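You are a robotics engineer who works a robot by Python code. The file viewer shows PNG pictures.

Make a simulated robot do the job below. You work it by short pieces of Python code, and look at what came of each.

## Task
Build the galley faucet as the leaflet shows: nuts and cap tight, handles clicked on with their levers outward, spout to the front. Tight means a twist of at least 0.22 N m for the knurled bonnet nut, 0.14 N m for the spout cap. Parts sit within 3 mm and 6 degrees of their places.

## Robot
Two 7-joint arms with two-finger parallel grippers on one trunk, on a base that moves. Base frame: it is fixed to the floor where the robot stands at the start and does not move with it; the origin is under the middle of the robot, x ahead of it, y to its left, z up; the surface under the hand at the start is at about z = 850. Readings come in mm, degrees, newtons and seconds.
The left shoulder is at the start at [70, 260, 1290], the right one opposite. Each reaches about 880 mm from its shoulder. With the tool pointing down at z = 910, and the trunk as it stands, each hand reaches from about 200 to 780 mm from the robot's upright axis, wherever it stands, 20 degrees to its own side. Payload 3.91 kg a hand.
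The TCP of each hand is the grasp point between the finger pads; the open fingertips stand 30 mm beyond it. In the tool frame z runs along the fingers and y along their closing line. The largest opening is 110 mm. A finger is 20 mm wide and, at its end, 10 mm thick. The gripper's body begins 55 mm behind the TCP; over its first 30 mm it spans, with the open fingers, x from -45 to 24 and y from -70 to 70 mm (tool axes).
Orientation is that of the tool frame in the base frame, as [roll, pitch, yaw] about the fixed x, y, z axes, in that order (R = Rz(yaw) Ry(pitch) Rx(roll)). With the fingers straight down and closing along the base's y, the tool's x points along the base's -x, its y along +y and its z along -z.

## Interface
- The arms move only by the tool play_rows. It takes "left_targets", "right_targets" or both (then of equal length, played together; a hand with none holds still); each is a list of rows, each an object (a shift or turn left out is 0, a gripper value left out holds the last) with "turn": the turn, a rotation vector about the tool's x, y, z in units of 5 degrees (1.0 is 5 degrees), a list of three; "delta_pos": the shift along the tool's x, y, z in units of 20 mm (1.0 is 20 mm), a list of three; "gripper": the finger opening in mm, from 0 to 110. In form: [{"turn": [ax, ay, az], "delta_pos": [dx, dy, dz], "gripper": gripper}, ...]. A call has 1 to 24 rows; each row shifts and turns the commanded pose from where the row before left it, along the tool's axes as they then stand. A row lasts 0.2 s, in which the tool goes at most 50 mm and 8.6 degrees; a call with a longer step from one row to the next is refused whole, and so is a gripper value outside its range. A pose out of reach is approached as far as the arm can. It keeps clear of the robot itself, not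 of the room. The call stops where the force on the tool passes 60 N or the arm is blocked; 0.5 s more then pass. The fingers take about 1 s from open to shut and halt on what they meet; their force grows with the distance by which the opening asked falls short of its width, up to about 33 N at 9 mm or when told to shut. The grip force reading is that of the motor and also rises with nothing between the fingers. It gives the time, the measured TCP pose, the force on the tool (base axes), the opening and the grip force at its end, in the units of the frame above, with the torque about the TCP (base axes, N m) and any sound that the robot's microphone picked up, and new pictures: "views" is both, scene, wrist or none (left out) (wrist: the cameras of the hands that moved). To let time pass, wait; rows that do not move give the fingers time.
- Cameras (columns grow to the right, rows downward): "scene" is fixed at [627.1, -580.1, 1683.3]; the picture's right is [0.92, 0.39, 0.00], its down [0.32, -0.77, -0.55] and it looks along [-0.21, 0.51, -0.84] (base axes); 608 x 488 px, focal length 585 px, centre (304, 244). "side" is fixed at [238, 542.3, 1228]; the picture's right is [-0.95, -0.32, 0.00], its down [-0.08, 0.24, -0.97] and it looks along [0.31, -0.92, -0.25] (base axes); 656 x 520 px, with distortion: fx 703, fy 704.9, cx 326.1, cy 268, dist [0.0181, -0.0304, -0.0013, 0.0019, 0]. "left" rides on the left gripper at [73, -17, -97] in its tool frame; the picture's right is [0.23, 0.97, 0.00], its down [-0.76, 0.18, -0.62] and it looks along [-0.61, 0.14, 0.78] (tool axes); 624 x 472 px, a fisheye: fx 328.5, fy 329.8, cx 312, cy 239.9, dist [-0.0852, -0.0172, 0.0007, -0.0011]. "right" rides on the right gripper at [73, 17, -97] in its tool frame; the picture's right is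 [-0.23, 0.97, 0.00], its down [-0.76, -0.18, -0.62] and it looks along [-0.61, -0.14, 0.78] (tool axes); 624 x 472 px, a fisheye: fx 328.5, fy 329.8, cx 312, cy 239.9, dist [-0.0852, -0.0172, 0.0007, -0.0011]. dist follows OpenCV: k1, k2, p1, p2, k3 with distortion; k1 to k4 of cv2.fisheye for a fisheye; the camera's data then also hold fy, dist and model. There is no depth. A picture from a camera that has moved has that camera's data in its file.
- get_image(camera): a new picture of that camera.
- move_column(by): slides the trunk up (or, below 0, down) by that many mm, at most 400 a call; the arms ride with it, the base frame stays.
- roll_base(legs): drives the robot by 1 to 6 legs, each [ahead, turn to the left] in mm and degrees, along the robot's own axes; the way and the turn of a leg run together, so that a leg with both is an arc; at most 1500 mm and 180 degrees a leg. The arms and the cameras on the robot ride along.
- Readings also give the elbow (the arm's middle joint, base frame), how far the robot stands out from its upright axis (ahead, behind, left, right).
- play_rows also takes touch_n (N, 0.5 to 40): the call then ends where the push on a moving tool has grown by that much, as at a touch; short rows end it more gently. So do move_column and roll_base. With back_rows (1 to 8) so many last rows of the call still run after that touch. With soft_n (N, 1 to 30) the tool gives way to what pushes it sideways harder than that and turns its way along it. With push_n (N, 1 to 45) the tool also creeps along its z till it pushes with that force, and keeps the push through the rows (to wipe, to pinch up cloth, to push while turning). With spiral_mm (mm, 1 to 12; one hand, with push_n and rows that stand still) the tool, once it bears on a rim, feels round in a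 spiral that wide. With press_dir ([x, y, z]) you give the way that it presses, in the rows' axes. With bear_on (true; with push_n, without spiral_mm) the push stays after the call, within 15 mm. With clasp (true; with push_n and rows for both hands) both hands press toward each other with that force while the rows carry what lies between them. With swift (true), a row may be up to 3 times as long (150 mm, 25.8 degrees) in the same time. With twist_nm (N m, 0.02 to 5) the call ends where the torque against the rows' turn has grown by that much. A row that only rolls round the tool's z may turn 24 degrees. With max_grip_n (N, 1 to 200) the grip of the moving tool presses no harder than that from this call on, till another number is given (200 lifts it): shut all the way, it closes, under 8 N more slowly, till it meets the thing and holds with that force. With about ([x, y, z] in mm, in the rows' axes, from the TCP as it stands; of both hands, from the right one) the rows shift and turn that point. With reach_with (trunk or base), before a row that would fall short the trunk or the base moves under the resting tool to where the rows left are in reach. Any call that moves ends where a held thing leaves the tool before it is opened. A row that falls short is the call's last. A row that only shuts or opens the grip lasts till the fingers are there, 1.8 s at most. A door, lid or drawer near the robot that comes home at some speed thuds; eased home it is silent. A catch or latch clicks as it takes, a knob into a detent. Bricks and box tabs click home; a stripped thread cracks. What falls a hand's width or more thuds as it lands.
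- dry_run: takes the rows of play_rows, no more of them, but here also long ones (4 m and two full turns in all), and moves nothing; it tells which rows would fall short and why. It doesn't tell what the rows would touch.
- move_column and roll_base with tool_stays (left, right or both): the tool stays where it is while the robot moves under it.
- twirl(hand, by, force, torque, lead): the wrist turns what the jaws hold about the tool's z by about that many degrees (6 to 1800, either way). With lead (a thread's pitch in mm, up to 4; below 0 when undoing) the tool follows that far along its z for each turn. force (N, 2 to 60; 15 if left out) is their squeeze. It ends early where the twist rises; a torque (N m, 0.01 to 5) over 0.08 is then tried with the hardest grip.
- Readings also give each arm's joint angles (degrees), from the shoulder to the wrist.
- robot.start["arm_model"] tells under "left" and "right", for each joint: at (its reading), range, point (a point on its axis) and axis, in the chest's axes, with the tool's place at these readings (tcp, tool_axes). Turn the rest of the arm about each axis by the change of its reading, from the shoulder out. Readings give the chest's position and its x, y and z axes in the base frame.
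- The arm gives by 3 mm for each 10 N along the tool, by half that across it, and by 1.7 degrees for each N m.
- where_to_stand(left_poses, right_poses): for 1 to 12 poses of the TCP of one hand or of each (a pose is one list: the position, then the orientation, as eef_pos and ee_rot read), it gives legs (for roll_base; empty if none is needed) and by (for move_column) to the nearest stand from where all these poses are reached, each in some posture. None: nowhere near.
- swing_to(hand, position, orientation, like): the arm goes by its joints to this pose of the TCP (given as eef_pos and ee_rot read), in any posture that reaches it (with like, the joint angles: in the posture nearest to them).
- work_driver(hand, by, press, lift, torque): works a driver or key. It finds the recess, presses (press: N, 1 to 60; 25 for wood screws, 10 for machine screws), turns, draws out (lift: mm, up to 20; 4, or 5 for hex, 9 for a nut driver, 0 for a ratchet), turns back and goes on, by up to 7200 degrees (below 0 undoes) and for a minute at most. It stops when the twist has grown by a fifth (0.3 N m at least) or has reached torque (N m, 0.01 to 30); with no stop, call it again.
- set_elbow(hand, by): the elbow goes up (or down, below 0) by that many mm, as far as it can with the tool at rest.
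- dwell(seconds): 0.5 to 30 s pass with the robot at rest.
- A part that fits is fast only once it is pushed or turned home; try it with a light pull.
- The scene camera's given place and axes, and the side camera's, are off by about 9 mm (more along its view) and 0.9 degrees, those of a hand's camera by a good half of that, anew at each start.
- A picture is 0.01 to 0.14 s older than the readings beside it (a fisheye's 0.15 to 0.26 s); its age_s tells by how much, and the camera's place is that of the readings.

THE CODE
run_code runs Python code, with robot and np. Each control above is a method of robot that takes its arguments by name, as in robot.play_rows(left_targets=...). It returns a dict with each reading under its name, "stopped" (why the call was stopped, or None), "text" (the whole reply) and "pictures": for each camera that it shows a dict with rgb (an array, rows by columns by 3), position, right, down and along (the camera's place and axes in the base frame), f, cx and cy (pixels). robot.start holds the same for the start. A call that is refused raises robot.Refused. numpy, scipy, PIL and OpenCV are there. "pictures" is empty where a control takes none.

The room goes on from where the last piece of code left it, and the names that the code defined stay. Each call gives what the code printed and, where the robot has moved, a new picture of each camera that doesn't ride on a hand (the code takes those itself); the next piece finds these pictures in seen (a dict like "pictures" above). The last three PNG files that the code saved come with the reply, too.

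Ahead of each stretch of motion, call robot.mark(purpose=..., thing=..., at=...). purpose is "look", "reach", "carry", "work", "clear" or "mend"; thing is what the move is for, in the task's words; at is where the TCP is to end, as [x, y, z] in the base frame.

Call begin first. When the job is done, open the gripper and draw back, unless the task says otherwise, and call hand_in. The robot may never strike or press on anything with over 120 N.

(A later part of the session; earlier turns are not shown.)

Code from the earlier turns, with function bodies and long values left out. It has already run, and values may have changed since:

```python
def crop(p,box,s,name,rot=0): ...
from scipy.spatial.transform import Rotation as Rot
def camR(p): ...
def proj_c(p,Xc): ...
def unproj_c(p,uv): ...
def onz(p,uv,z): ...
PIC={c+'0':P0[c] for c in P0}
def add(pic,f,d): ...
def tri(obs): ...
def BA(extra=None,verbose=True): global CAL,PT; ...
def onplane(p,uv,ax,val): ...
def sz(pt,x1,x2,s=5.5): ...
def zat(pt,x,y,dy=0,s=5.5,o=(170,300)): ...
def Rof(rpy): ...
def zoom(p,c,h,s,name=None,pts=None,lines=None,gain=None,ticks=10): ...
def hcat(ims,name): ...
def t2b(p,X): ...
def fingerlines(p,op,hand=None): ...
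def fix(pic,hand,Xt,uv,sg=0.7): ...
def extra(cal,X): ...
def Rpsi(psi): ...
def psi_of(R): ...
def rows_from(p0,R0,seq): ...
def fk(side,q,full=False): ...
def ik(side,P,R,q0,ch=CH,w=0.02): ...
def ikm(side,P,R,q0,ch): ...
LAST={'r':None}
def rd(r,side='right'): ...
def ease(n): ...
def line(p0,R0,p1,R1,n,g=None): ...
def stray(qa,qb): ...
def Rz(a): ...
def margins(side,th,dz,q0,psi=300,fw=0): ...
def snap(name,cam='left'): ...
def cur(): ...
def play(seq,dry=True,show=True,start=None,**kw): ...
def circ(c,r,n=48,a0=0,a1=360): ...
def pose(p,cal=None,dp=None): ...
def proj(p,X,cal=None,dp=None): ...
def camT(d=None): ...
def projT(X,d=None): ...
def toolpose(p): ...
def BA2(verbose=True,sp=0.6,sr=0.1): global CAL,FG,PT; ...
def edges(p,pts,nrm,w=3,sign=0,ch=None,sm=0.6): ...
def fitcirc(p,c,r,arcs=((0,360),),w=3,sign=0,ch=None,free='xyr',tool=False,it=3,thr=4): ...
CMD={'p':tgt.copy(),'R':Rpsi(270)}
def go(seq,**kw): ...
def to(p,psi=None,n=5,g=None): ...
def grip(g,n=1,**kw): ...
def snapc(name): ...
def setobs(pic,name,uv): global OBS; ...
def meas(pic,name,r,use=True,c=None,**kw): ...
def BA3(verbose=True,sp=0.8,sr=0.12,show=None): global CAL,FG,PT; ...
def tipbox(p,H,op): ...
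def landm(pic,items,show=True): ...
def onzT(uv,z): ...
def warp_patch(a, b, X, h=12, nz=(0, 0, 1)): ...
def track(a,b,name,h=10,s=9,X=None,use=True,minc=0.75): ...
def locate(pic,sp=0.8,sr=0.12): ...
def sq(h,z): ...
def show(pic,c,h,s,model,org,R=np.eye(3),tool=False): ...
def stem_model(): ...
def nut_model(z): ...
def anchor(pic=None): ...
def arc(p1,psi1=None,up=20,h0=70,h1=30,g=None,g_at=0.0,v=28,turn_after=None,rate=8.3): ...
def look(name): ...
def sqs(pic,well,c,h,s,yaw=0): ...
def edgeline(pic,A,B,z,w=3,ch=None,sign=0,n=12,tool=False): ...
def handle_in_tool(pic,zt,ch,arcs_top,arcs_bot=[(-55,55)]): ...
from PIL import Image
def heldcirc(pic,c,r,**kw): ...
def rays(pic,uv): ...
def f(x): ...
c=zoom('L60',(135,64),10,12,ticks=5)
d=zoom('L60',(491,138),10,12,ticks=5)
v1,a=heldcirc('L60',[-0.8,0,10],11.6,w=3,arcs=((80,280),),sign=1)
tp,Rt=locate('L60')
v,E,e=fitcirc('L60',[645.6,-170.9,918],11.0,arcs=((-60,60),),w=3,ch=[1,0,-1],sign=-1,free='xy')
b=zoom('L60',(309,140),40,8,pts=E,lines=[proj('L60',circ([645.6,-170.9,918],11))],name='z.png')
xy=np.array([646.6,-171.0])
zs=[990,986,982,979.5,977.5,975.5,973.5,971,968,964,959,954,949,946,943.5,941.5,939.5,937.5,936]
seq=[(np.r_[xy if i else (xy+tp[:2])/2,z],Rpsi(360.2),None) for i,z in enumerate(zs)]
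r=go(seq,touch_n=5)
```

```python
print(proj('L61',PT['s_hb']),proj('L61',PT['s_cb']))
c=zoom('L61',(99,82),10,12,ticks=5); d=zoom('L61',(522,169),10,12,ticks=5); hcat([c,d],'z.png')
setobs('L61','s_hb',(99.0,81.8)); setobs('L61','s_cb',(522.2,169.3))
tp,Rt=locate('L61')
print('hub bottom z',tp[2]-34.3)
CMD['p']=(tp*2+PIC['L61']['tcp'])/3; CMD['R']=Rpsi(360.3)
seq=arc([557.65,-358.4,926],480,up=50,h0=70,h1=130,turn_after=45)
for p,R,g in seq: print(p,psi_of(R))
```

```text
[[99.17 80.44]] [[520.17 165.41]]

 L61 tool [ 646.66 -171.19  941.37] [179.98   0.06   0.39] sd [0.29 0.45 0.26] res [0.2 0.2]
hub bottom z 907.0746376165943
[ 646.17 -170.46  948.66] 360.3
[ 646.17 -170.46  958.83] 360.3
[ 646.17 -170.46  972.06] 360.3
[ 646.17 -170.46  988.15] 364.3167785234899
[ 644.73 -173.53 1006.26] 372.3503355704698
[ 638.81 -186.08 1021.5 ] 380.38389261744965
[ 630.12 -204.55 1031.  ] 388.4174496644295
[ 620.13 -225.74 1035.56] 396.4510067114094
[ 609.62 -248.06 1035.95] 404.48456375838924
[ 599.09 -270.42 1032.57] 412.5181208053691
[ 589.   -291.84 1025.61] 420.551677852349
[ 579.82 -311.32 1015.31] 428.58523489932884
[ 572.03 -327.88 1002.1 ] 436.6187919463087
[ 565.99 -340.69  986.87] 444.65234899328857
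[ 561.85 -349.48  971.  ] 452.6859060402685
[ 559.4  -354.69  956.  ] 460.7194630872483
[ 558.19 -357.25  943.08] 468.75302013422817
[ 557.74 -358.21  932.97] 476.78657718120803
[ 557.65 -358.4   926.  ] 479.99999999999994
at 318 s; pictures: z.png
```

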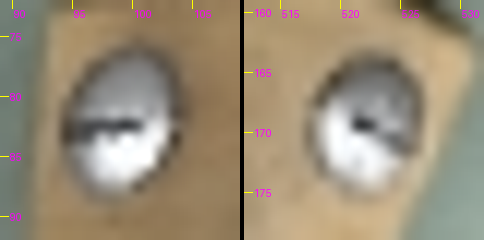

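```python
robot.mark(purpose='clear',thing='spout',at=[646.2,-170.5,995])
r=grip(48)
robot.mark(purpose='reach',thing='spout cap',at=[557.65,-358.4,897])
r=go(seq)
look('L62')
Image.fromarray(PIC['L62']['rgb']).resize((1248,944)).save('L62.png')
snap('S62','side'); zoom('S62',(240,335),(90,50),6,name='z.png')
for k in ['s_cf','s_cb','cap','b_cf','b_cb']: print(k,PT[k],proj('L62',PT[k]))
```

```text
t=318.6 pos=[646.6, -169.9, 941.5] rot=[-179.8, -0.5, 0.4] F=[-0.4, 1.0, -0.7] T=[0.01, -0.04, 0.0] op=48.4 gf=0.2 q=[97.8, 35.9, -123.8, 84.7, -61.6, 8.4, 5.6] stop=None
   >> left joints allow a turn about the tool's z of: [180.0, -170.0]
t=322.9 pos=[557.5, -357.4, 925.6] rot=[179.7, -0.3, 120.0] F=[-0.1, 0.0, 0.4] T=[0.01, -0.01, -0.01] op=48.4 gf=0.0 q=[86.6, 5.8, -109.2, 48.8, -73.3, 9.9, 121.1] stop=None
   >> left joints allow a turn about the tool's z of: [320.0, -60.0]
L62 cam in tool [ 72.98 -16.66 -98.53] False
   cam-derived tool [ 557.95 -357.15  926.36] reading [ 557.6 -357.6  925.3] cmd [ 557.65 -358.4   926.  ]
s_cf [ 613.65 -313.35  860.67] [[436.84 175.15]]
s_cb [ 677.98 -313.19  860.38] [[484.6  236.25]]
cap [ 557.65 -358.4   883.3 ] [[308.04 184.56]]
b_cf [ 431.36 -385.8   859.89] [[107.03  77.38]]
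b_cb [ 579.25 -386.02  858.82] [[303.99 217.79]]
at 323 s; pictures: scene, side, L62.png, z.png
```

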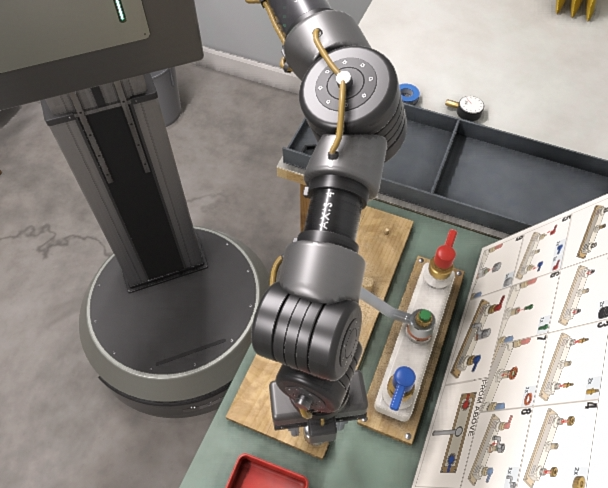

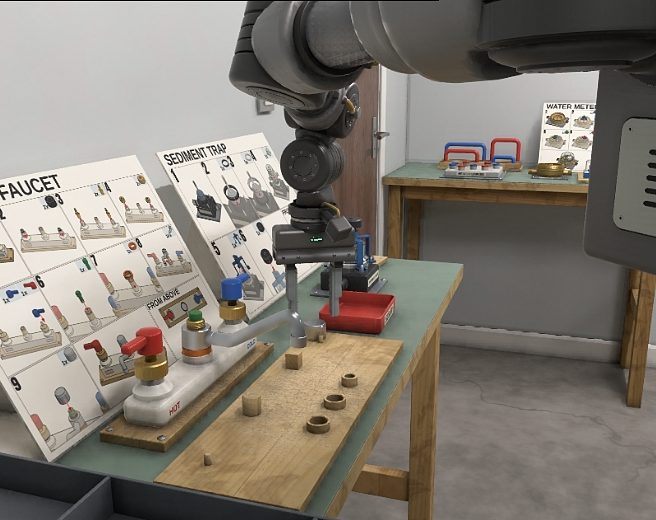

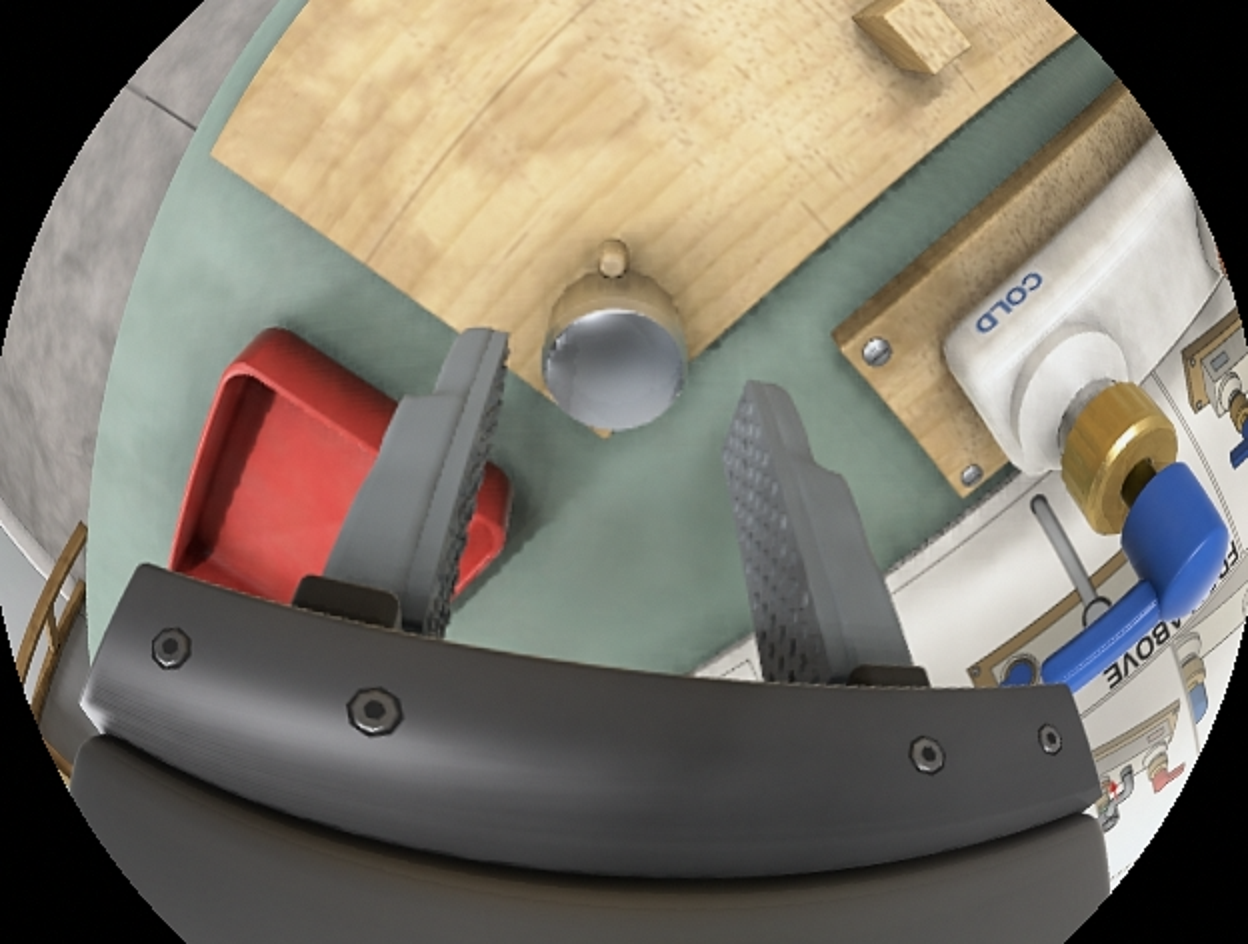

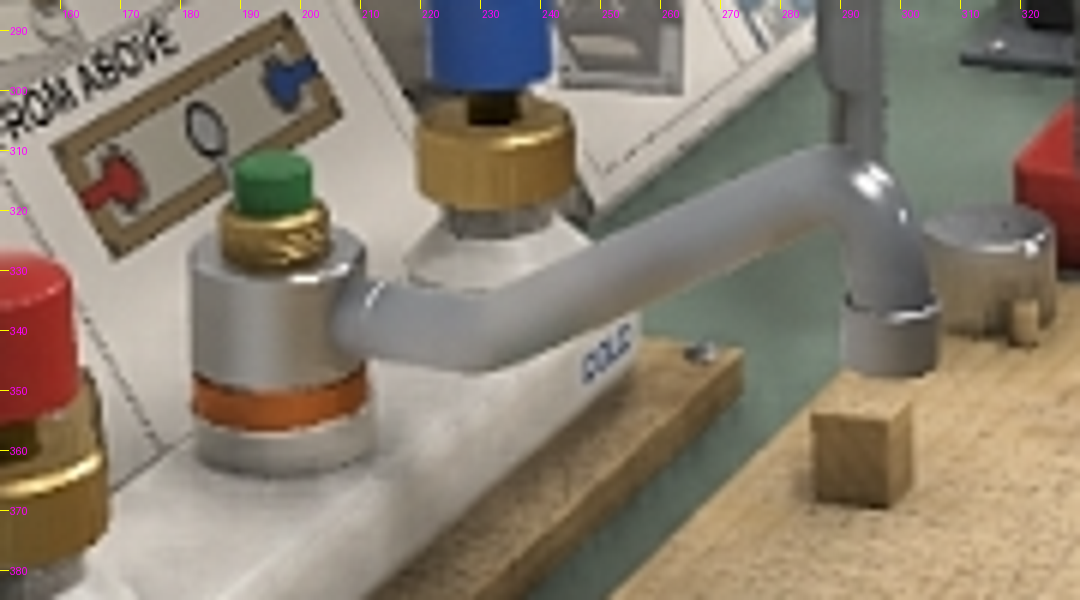

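```python
setobs('L62','s_cf',(438.3,176.0)); setobs('L62','s_cb',(486.0,237.3)); setobs('L62','b_cf',(105.3,78))
tp,Rt=locate('L62')
a=meas('L62','cap',15.5,w=3,use=False,arcs=((60,180),))
b=meas('L62','cap',16.5,w=3,use=False,arcs=((200,400),),ch=[-1,0,1],sign=-1)
c=zoom('L62',(438,176),10,12,ticks=5); d=zoom('L62',(486,237),10,12,ticks=5); e=zoom('L62',(106,78),10,12,ticks=5)
f_=zoom('L62',(308,175),50,6,lines=[proj('L62',circ([557.65,-358.4,z],17)) for z in (860.2,881.5)])
hcat([a,b,f_,c,d,e],'z.png')
```

```text
L62 tool [ 557.95 -357.47  924.61] [179.68  -0.18 119.68] sd [0.31 0.26 0.23] res [0.1 0.1 0.2]
L62 cap [ 557.47 -359.15  883.3    15.69] 0.11 [307.03 186.77]
L62 cap [ 557.09 -355.88  883.3    18.26] 0.08 [311.26 181.54]
at 323 s; pictures: z.png
```

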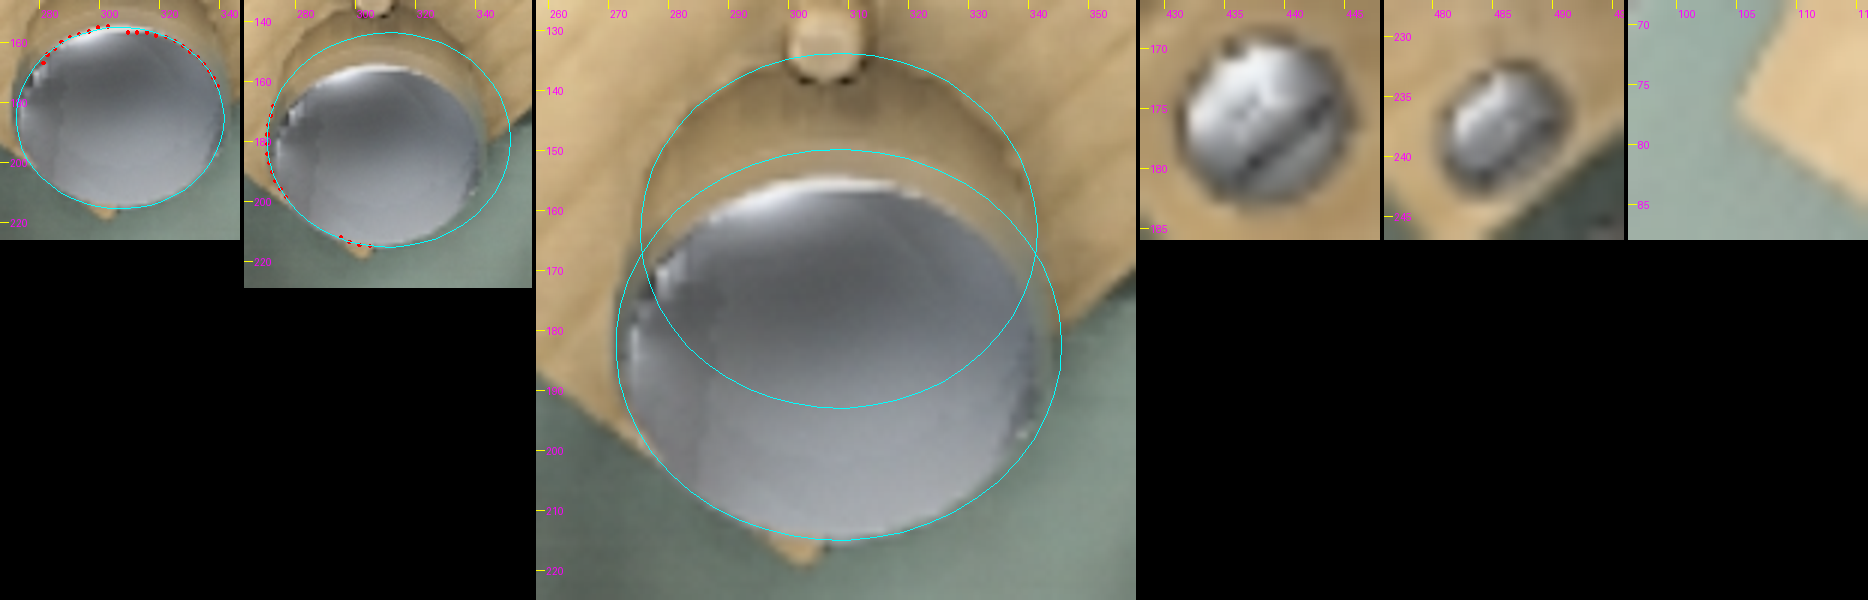

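```python
CMD['p']=tp.copy(); CMD['R']=(Rot.from_matrix([Rt,PIC['L62']['Rt']]).mean()).as_matrix()
tg=np.array([557.4,-358.7,896.5])
r=go(to(tg,480,n=5),touch_n=6)
if r['stopped'] is None:
    look('L63a')
    Image.fromarray(PIC['L63a']['rgb']).resize((1248,944)).save('L63.png')
    zoom('L63a',(310,210),60,7,lines=[projT(circ([0,0,z],rr)) for z,rr in ((36.3,16.8),(15,16.8),(13.2,15.3))],name='z.png')
```

```text
t=325.2 pos=[555.7, -357.1, 896.9] rot=[179.7, 0.3, 120.2] F=[-0.5, 0.2, -0.7] T=[-0.01, -0.02, 0.01] op=48.4 gf=0.0 q=[83.7, 5.0, -109.8, 46.0, -70.7, 9.0, 120.2] stop=None
   >> left joints allow a turn about the tool's z of: [320.0, -70.0]
L63a cam in tool [ 70.58 -15.27 -98.05] False
   cam-derived tool [ 558.21 -358.12  897.27] reading [ 555.5 -357.2  896.7] cmd [ 557.4 -358.7  896.5]
at 326 s; pictures: scene, side, L63.png, z.png
```

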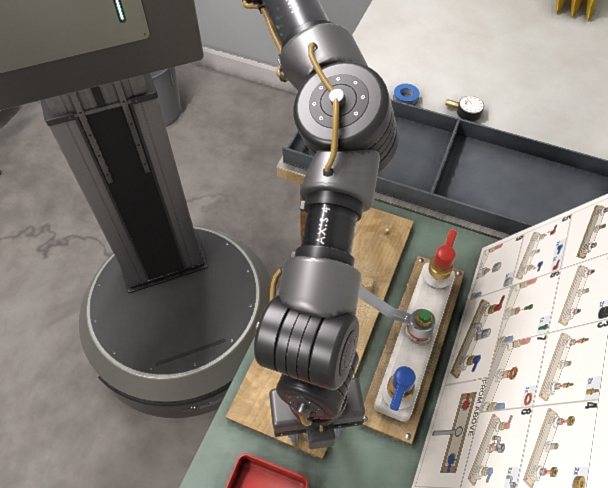

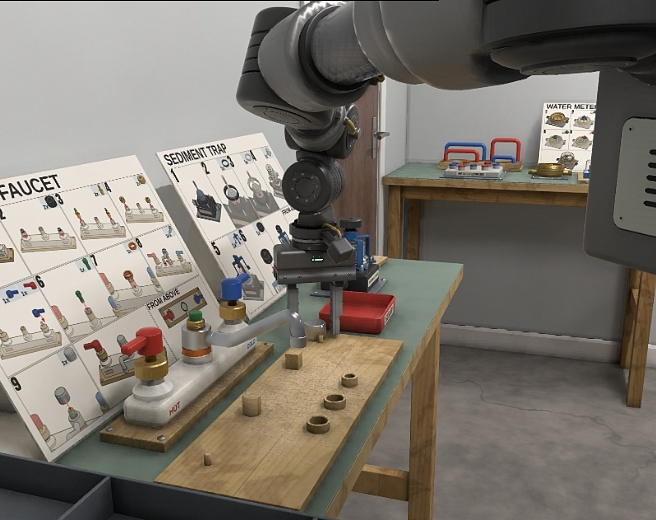

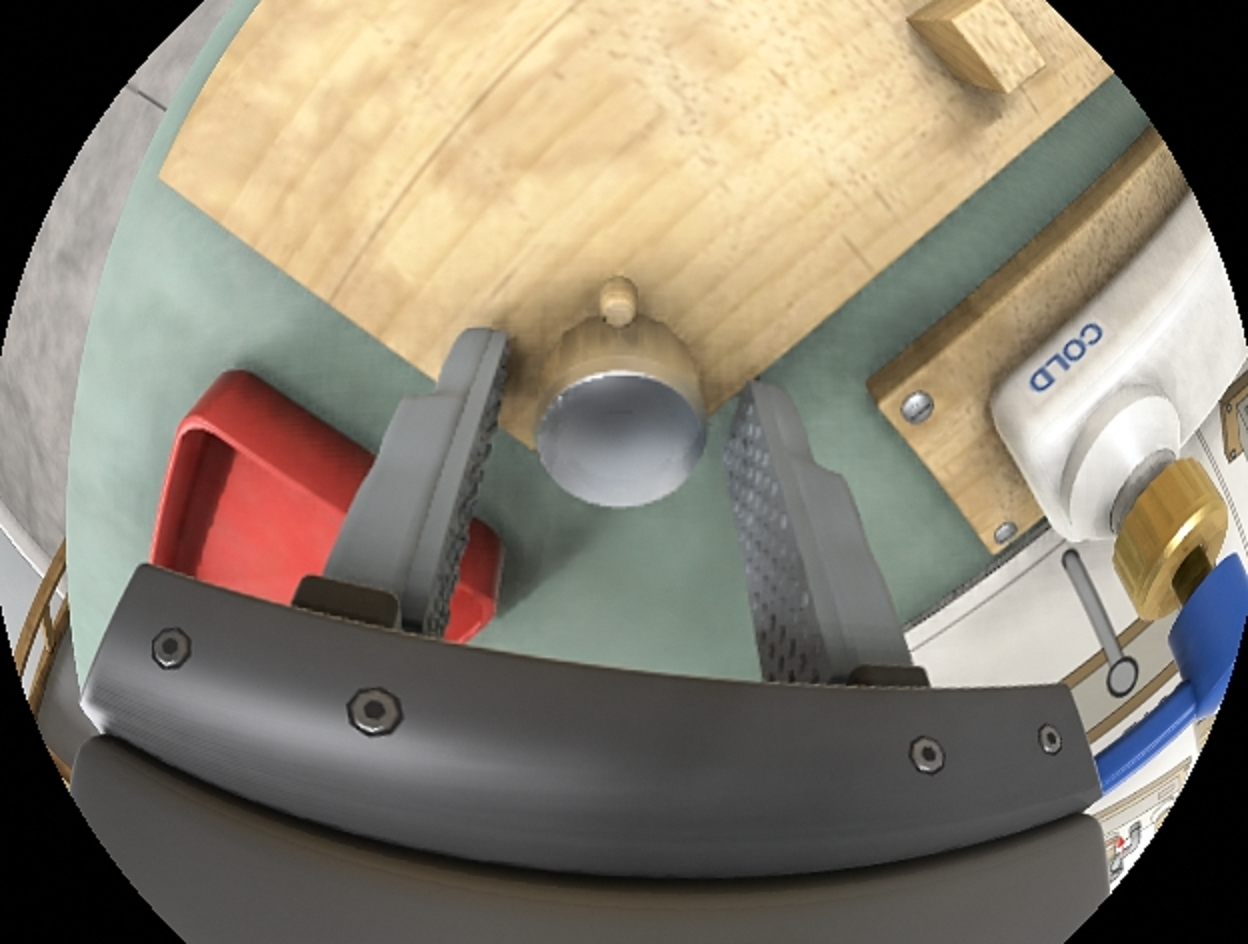

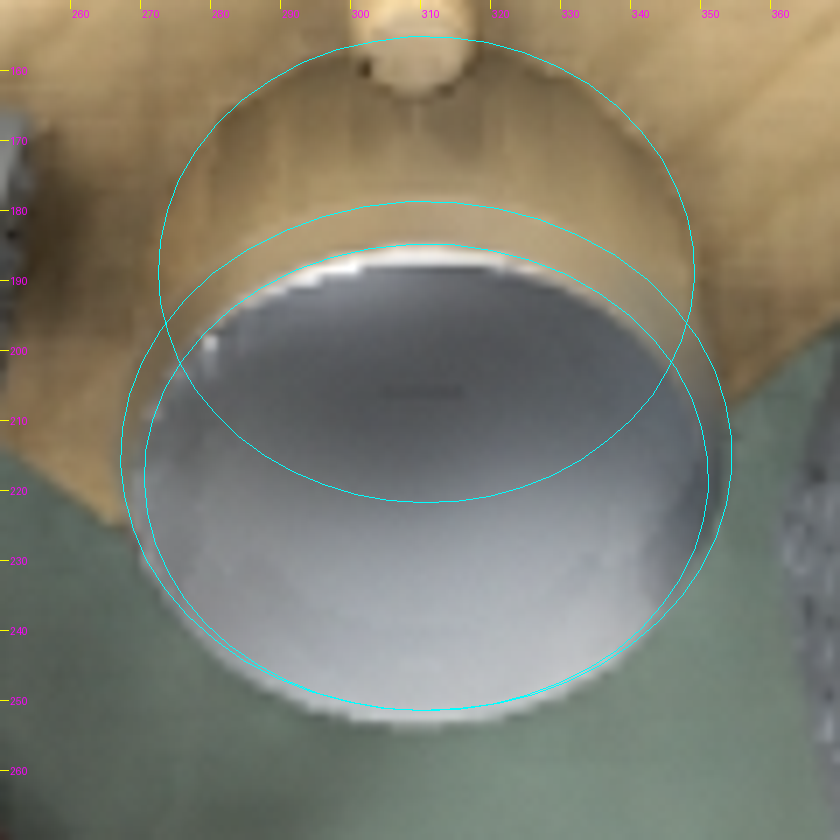

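```python
r=robot.play_rows(left_targets=[{'delta_pos':[-0.8/20,0,0],'gripper':42.0},{'gripper':27.0}]); rd(r,'left')
CMD['p']=CMD['p']+CMD['R']@np.array([-0.8,0,0])
look('L63')
zoom('L63',(310,210),60,7,lines=[projT(circ([0,0,z],rr)) for z,rr in ((36.3,16.8),(15,16.8),(13.2,15.3))],name='z.png')
v,a=heldcirc('L63',[-0.3,0,13.2],15.5,w=3,arcs=((-50,50),(130,230)),sign=0)
hcat([a],'z2.png')
```

```text
t=326.7 pos=[558.2, -359.2, 897.2] rot=[-179.7, 0.1, 120.4] F=[-0.9, 0.5, 0.3] T=[-0.02, -0.03, -0.05] op=33.0 gf=20.8 q=[83.6, 4.8, -109.9, 45.2, -70.6, 9.7, 119.6] stop=None
   >> left joints allow a turn about the tool's z of: [320.0, -70.0]
L63 cam in tool [ 72.18 -17.31 -96.84] False
   cam-derived tool [ 558.49 -359.79  896.63] reading [ 558.3 -359.1  897.2] cmd [ 557.8  -359.39  896.5 ]
L63 held [ 0.21  0.13 13.2  15.47] 0.15 [311.35 220.08]
at 327 s; pictures: scene, side, z.png, z2.png
```

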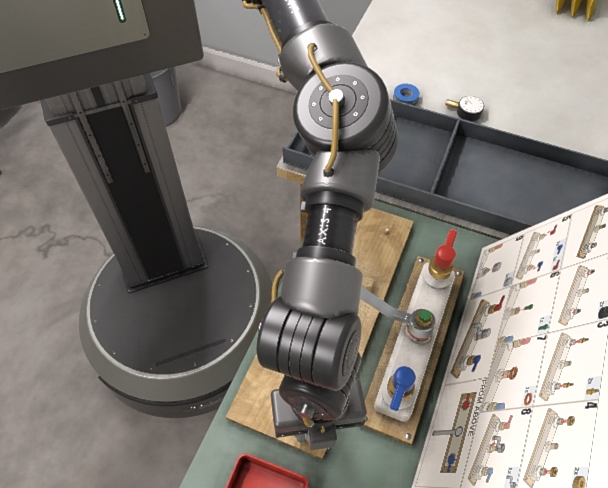

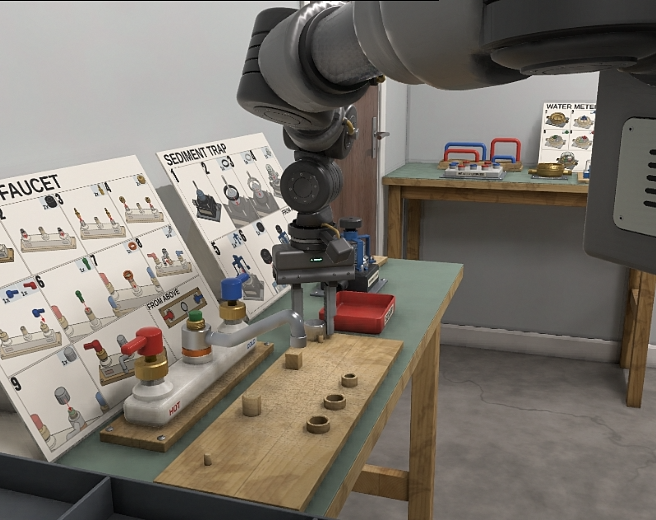

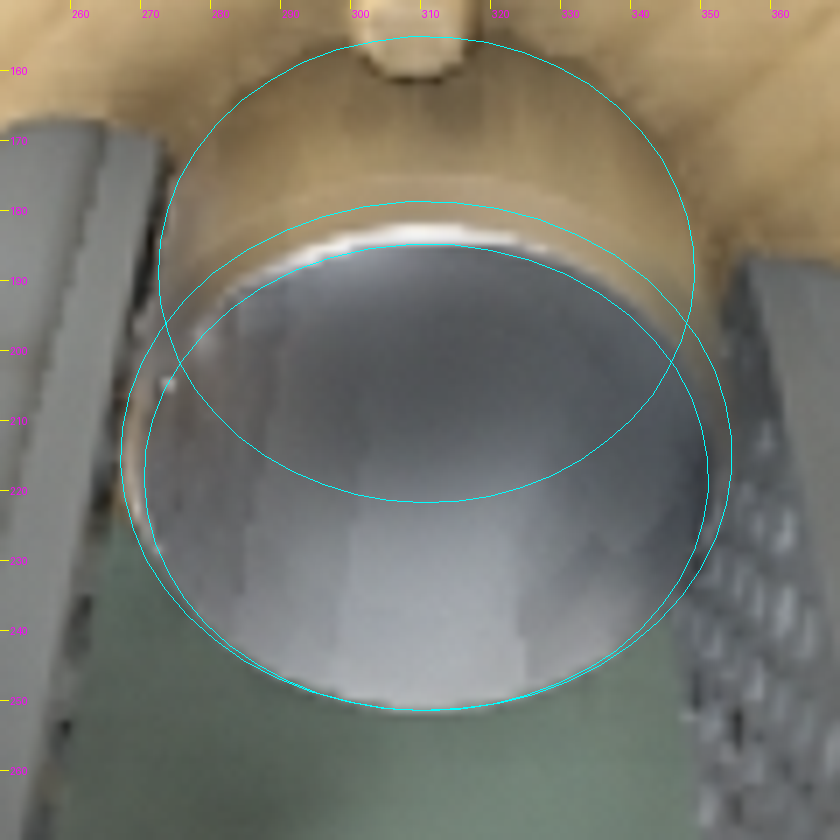

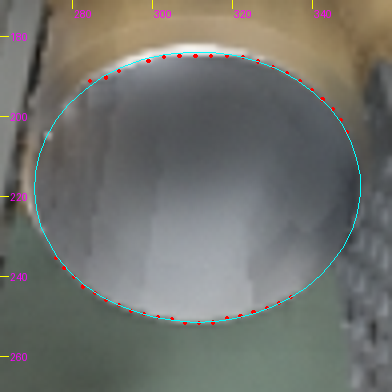

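```python
robot.mark(purpose='carry',thing='spout cap',at=[645.7,-171.1,974])
seq=arc([645.8,-171.2,995],480,up=28,h0=150,h1=40)
for p,R,g in seq: print(p)
r=go(seq)
look('L64')
Image.fromarray(PIC['L64']['rgb']).resize((1248,944)).save('L64.png')
snap('S64','side'); zoom('S64',(200,320),(50,50),7,name='z.png')
for k in ['s_hf','s_hb','s_cf','s_cb','b_hb','b_hf']: print(k,proj('L64',PT[k]))
```

```text
[ 557.8  -359.39  905.91]
[ 557.8  -359.39  920.64]
[ 558.15 -358.65  940.28]
[ 560.22 -354.22  963.67]
[ 565.31 -343.34  988.12]
[ 574.1  -324.53 1009.18]
[ 585.71 -299.72 1023.32]
[ 598.45 -272.46 1030.22]
[ 611.02 -245.59 1031.29]
[ 622.51 -221.01 1028.06]
[ 632.28 -200.12 1021.76]
[ 639.79 -184.05 1013.35]
[ 644.46 -174.07 1003.69]
[ 645.8 -171.2  995. ]
t=330.4 pos=[644.0, -169.0, 994.9] rot=[-179.7, 0.1, 120.4] F=[0.4, -0.5, -0.1] T=[-0.05, 0.01, 0.01] op=33.0 gf=20.6 q=[101.3, 38.2, -117.8, 87.3, -69.4, 10.0, 125.1] stop=None
   >> left joints allow a turn about the tool's z of: [300.0, -50.0]
L64 cam in tool [ 73.69 -18.51 -97.23] False
   cam-derived tool [ 642.23 -168.95  994.88] reading [ 643.9 -169.   995.1] cmd [ 645.8 -171.2  995. ]
s_hf [[419.89 -18.97]]
s_hb [[476.91  44.09]]
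s_cf [[178.98 223.5 ]]
s_cb [[235.32 260.89]]
b_hb [[439.58 -68.53]]
b_hf [[ 301.6  -108.63]]
at 331 s; pictures: scene, side, L64.png, z.png
```

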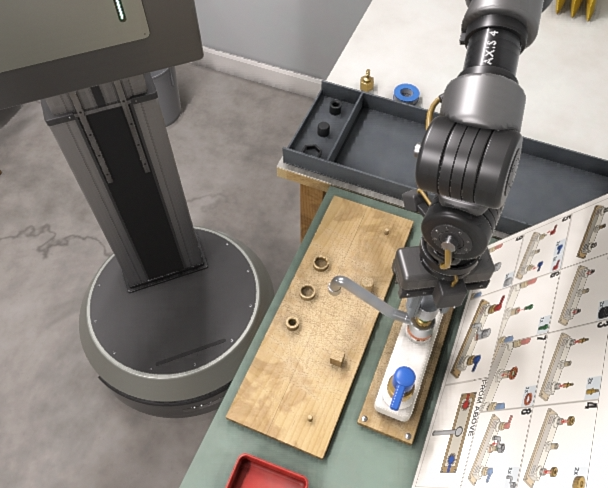

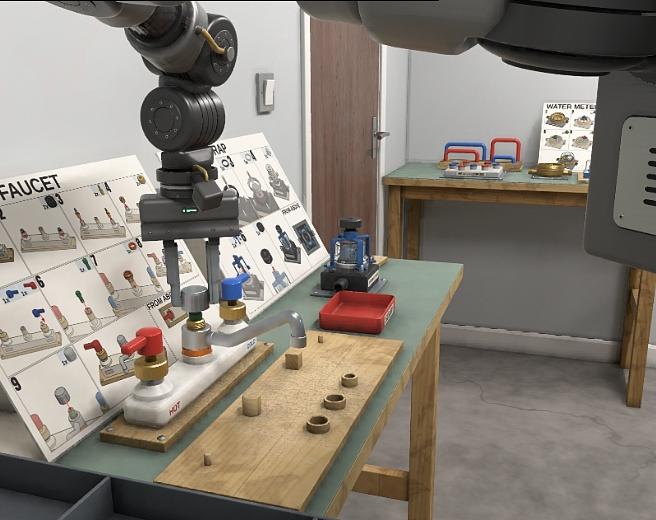

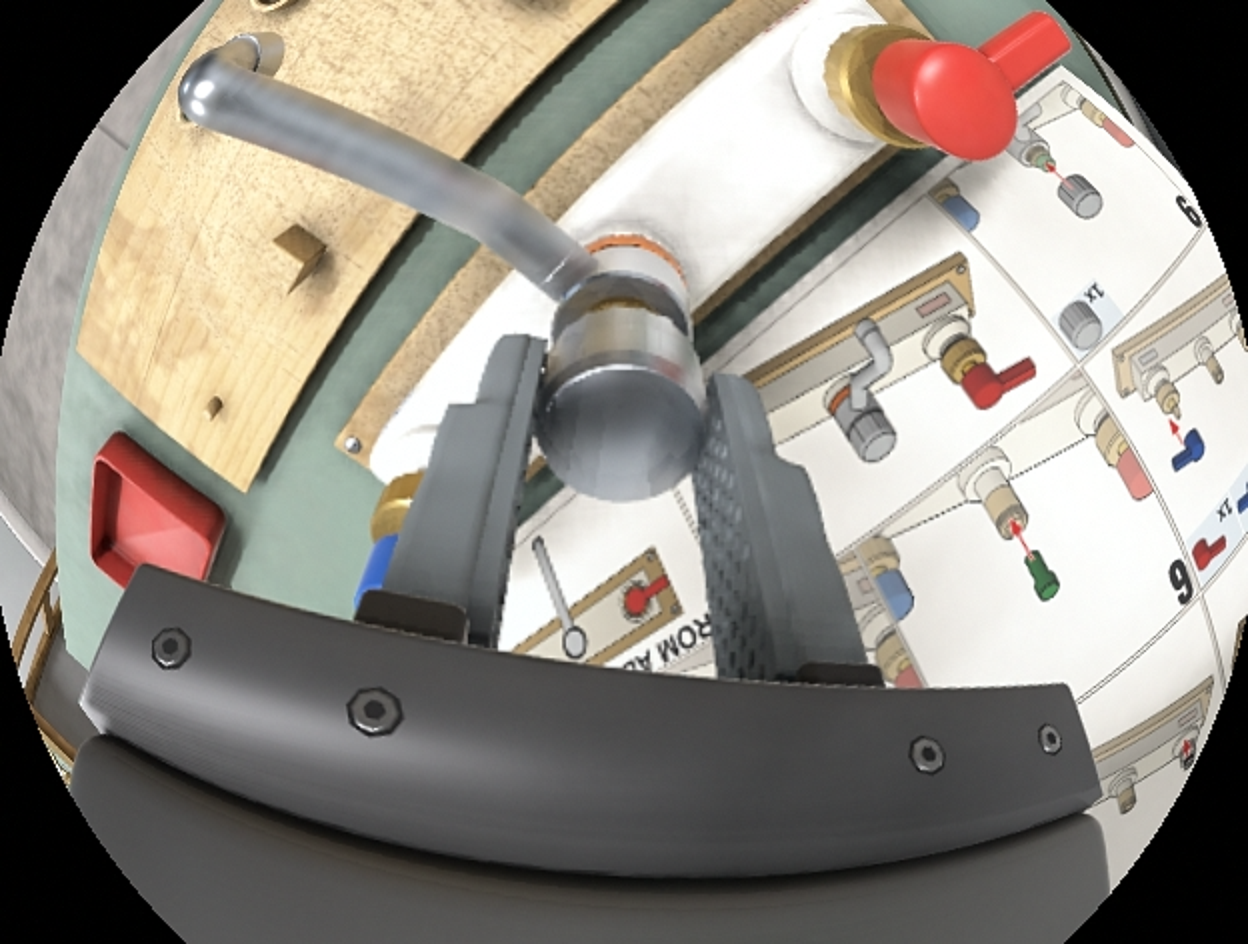

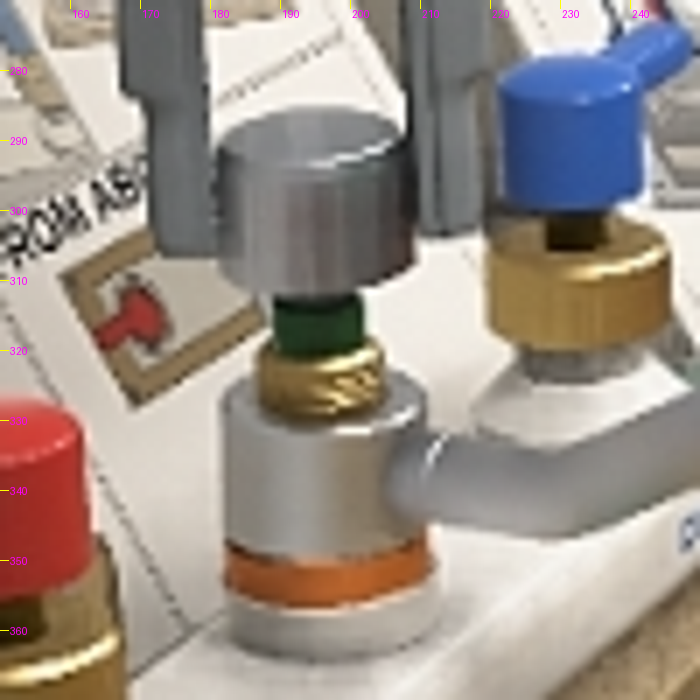

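```python
print(proj('L64',PT['b_cf']),proj('L64',PT['b_cb']))
c=zoom('L64',(176,222),10,12,ticks=5); d=zoom('L64',(123,245),10,12,ticks=5); e=zoom('L64',(38,175),10,12,ticks=5)
hcat([c,d,e],'z2.png')
setobs('L64','s_cf',(176.3,222.2)); setobs('L64','b_cb',(123.2,246.5))
tp,Rt=locate('L64')
print(proj('L64',PT['b_cf']))
v,E,e=fitcirc('L64',[645.6,-170.9,900.3],18.2,arcs=((60,150),),w=4,ch=[1,0,-1],sign=-1,free='xy'); print(v,e)
b=zoom('L64',(310,150),45,9,pts=E,lines=[proj('L64',circ([645.6,-170.9,z],rr)) for z,rr in ((900.3,18.2),(931.3,11.0),(930.3,18))],name='z.png')
v,a=heldcirc('L64',[0.2,0,13.2],15.5,w=3,arcs=((-50,50),(130,230)),sign=0)
```

```text
[[ 39.82 175.52]] [[126.11 247.17]]

 L64 tool [ 644.43 -168.74  994.61] [-179.78    0.11  120.43] sd [0.48 0.49 0.51] res [0.2 0.6]
[[ 38.19 174.72]]
[ 646.16 -170.11  900.3    18.2 ] 0.12795625513184383
L64 held [ 0.53 -0.22 13.2  15.64] 0.09 [310.63 219.23]
at 331 s; pictures: z2.png, z.png
```

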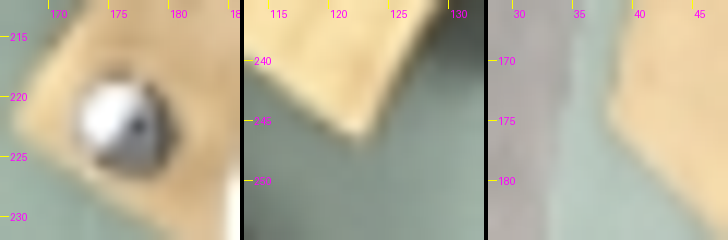

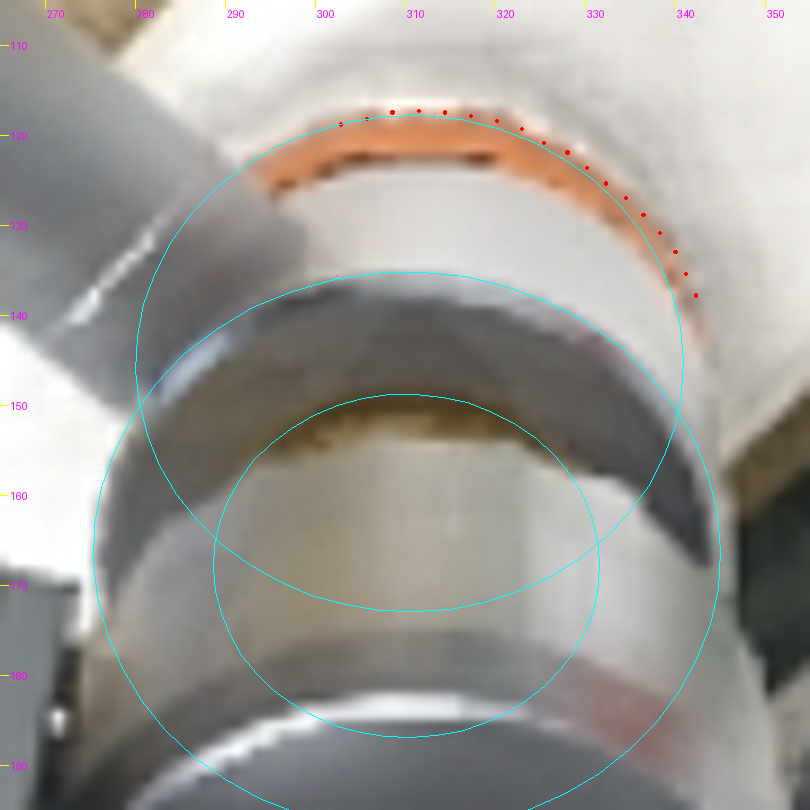

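```python
CMD['p']=tp.copy(); CMD['R']=(Rot.from_matrix([Rt,PIC['L64']['Rt']]).mean()).as_matrix()
xy=np.array([645.85,-171.3])
zs=[993.5,992,989.5,987,984.5,982,980,978,976,974.5,973,971.5,970,968.5,967,965.5,964]
seq=[(np.r_[xy if i else (xy*2+tp[:2])/3,z],Rpsi(480.2),None) for i,z in enumerate(zs)]
r=go(seq,touch_n=4)
look('L65')
Image.fromarray(PIC['L65']['rgb']).resize((1248,944)).save('L65.png')
snap('S65','side'); zoom('S65',(200,320),(50,50),7,name='z.png')
for k in ['s_hb','s_cf','b_cb','b_cf']: print(k,proj('L65',PT[k]))
```

```text
t=333.8 pos=[646.4, -172.2, 973.9] rot=[179.9, 0.0, 119.8] F=[0.1, 2.4, -4.4] T=[0.0, 0.04, 0.05] op=32.5 gf=19.7 q=[100.2, 36.9, -120.1, 85.7, -66.7, 9.7, 124.7] stop=stopped in row 12 (left hand): the force on the tool changed by as much as was asked; the commanded pose now lies on the row's line, as far along as the tool got
   >> left joints allow a turn about the tool's z of: [300.0, -50.0]
   >> stopped in row 12 (left hand): the force on the tool changed by as much as was asked; the commanded pose now lies on the row's line, as far along as the tool got
L65 cam in tool [ 71.46 -16.38 -99.11] False
   cam-derived tool [ 646.46 -175.65  978.06] reading [ 645.1 -174.9  976.4] cmd [ 645.85 -171.3   964.  ]
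s_hb [[486.61  35.58]]
s_cf [[172.01 228.77]]
b_cb [[118.48 253.76]]
b_cf [[ 30.24 180.46]]
at 334 s; pictures: scene, side, L65.png, z.png
```

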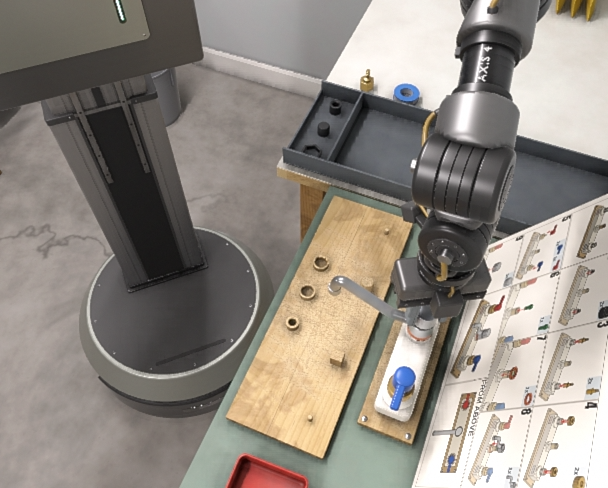

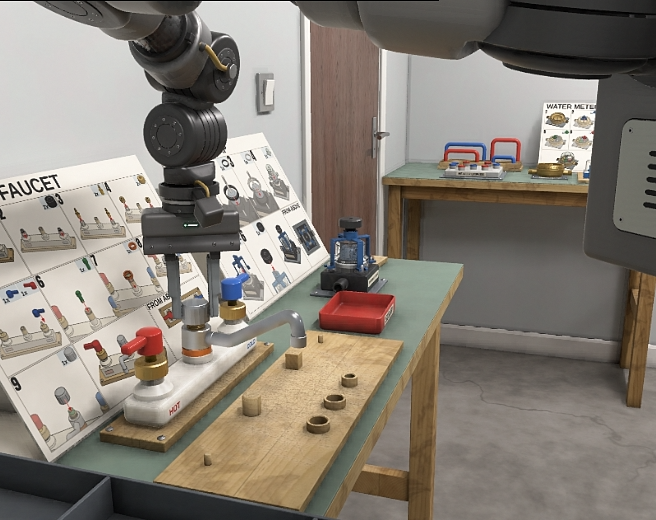

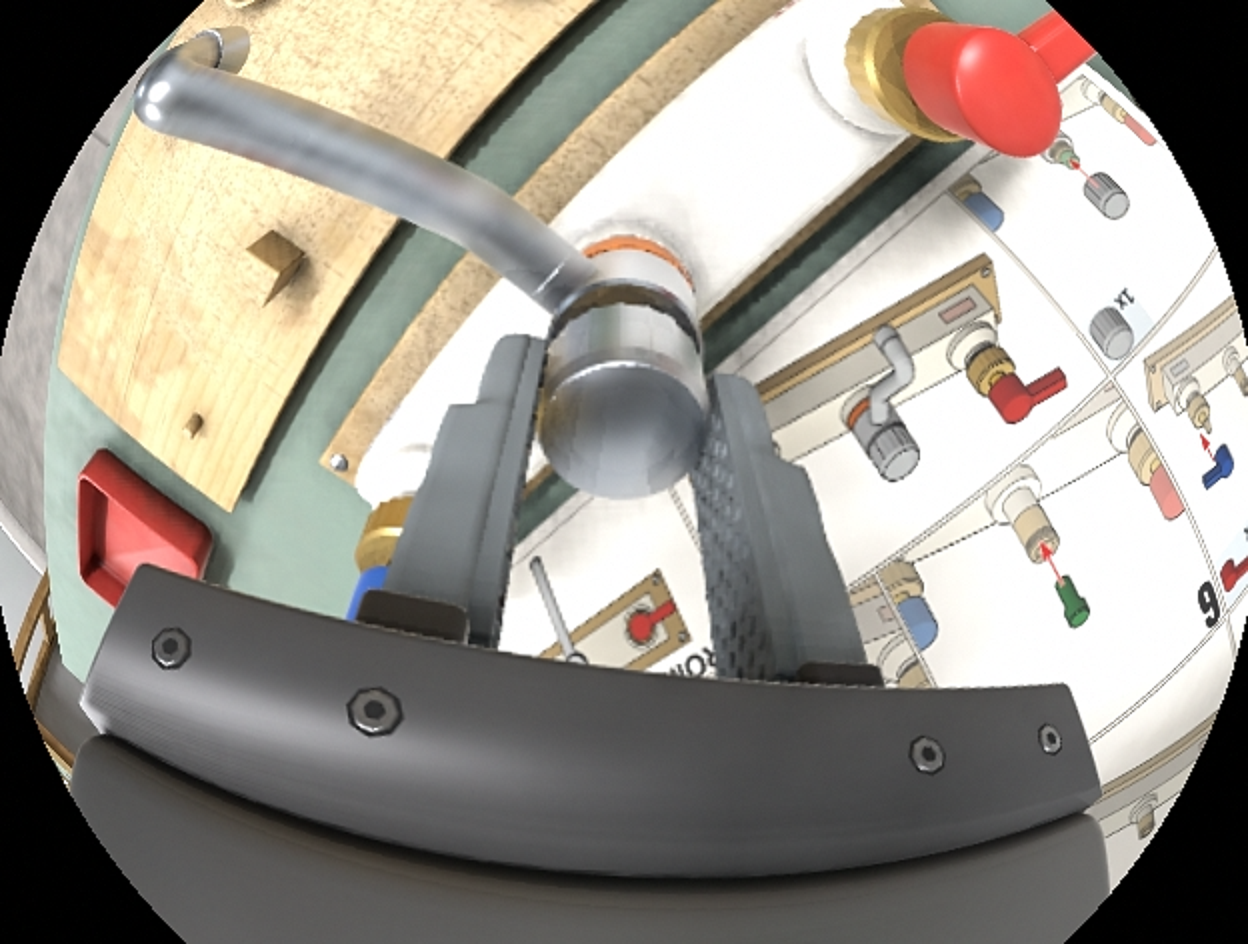

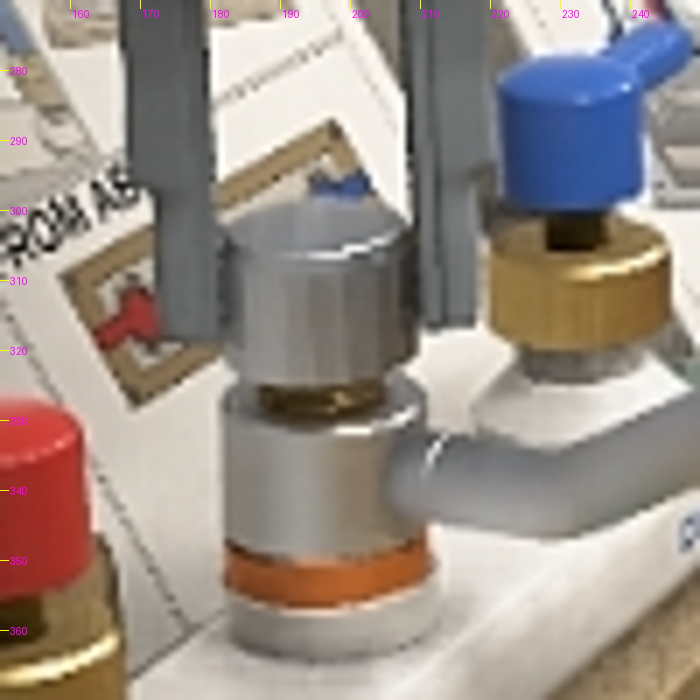

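```python
rd(LAST['r'],'left'); print(LAST['r']['text'][:1500])
c=zoom('L65',(169,231),10,12,ticks=5); d=zoom('L65',(116,255),10,12,ticks=5); e=zoom('L65',(29,183),10,12,ticks=5)
hcat([c,d,e],'z2.png')
setobs('L65','s_cf',(169.3,231.3)); setobs('L65','b_cb',(115.7,256.3))
tp,Rt=locate('L65')
print(proj('L65',PT['b_cf']))
v,a=heldcirc('L65',[0.2,0,13.2],15.5,w=3,arcs=((-50,50),(130,230)),sign=0)
b=zoom('L65',(310,185),(50,72),6,lines=[proj('L65',circ([645.6,-170.9,z],rr)) for z,rr in ((900.3,18.2),(931.3,11.0),(930.3,18))]+[projT(circ([0.3,0,z],rr)) for z,rr in ((36.5,16.8),(13.2,15.5))])
b2=zoom('L64',(310,185),(50,72),6,lines=[projT(circ([0.3,0,z],rr)) for z,rr in ((36.5,16.8),(13.2,15.5))])
b3=zoom('L65',(310,185),(50,72),6)
hcat([b2,b,b3],'z.png')
```

```text
t=334.3 pos=[645.1, -174.9, 976.4] rot=[179.8, 0.2, 119.8] F=[0.6, 0.5, 0.4] T=[-0.02, 0.01, 0.0] op=32.5 gf=20.3 q=[100.4, 36.9, -120.0, 85.8, -66.8, 9.7, 124.7] stop=None
clock: 334.3
left_eef_pos: [645.1, -174.9, 976.4]
left_ee_rot: [179.8, 0.2, 119.8]
left_force: [0.6, 0.5, 0.4]
left_mean force: [-0.14, 0.91, -0.41]
left_torque: [-0.02, 0.01, 0.0]
left_opening: 32.5
left_finger_force: 20.3
left_joint angles: [100.4, 36.9, -120.0, 85.8, -66.8, 9.7, 124.7]
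left_elbow: [604.1, 43.1, 1329.5]
right_eef_pos: [8.5, -554.2, 1155.4]
right_ee_rot: [180.0, 0.1, 133.9]
right_force: [-0.6, -0.3, -0.5]
right_mean force: [0.07, -0.29, 0.06]
right_torque: [-0.01, 0.03, 0.02]
right_opening: 110.4
right_finger_force: 0.0
right_joint angles: [-27.0, 137.3, 24.3, 128.2, -54.0, 24.3, 157.7]
right_elbow: [-211.5, -512.9, 1526.1]
trunk travel left (down, up): [-796.0, 144.0]
robot x, y, heading: [-2.0, -0.2, -46.3]
stands out: [627.0, 284.0, 548.0, 588.0]
chest position: [0.2, 0.3, 1285.5]
chest axes: [[0.6934, -0.7205, -0.0003], [0.7205, 0.6934, 0.0001], [0.0001, -0.0003, 1.0]]

 L65 tool [ 647.07 -174.34  975.81] [179.68   0.11 119.83] sd [0.42 0.57 0.64] res [0.1 0.5]
[[ 28.25 182.49]]
L65 held [ 1.22 -0.18 13.2  15.65] 0.07 [311.12 217.78]
at 334 s; pictures: z2.png, z.png
```

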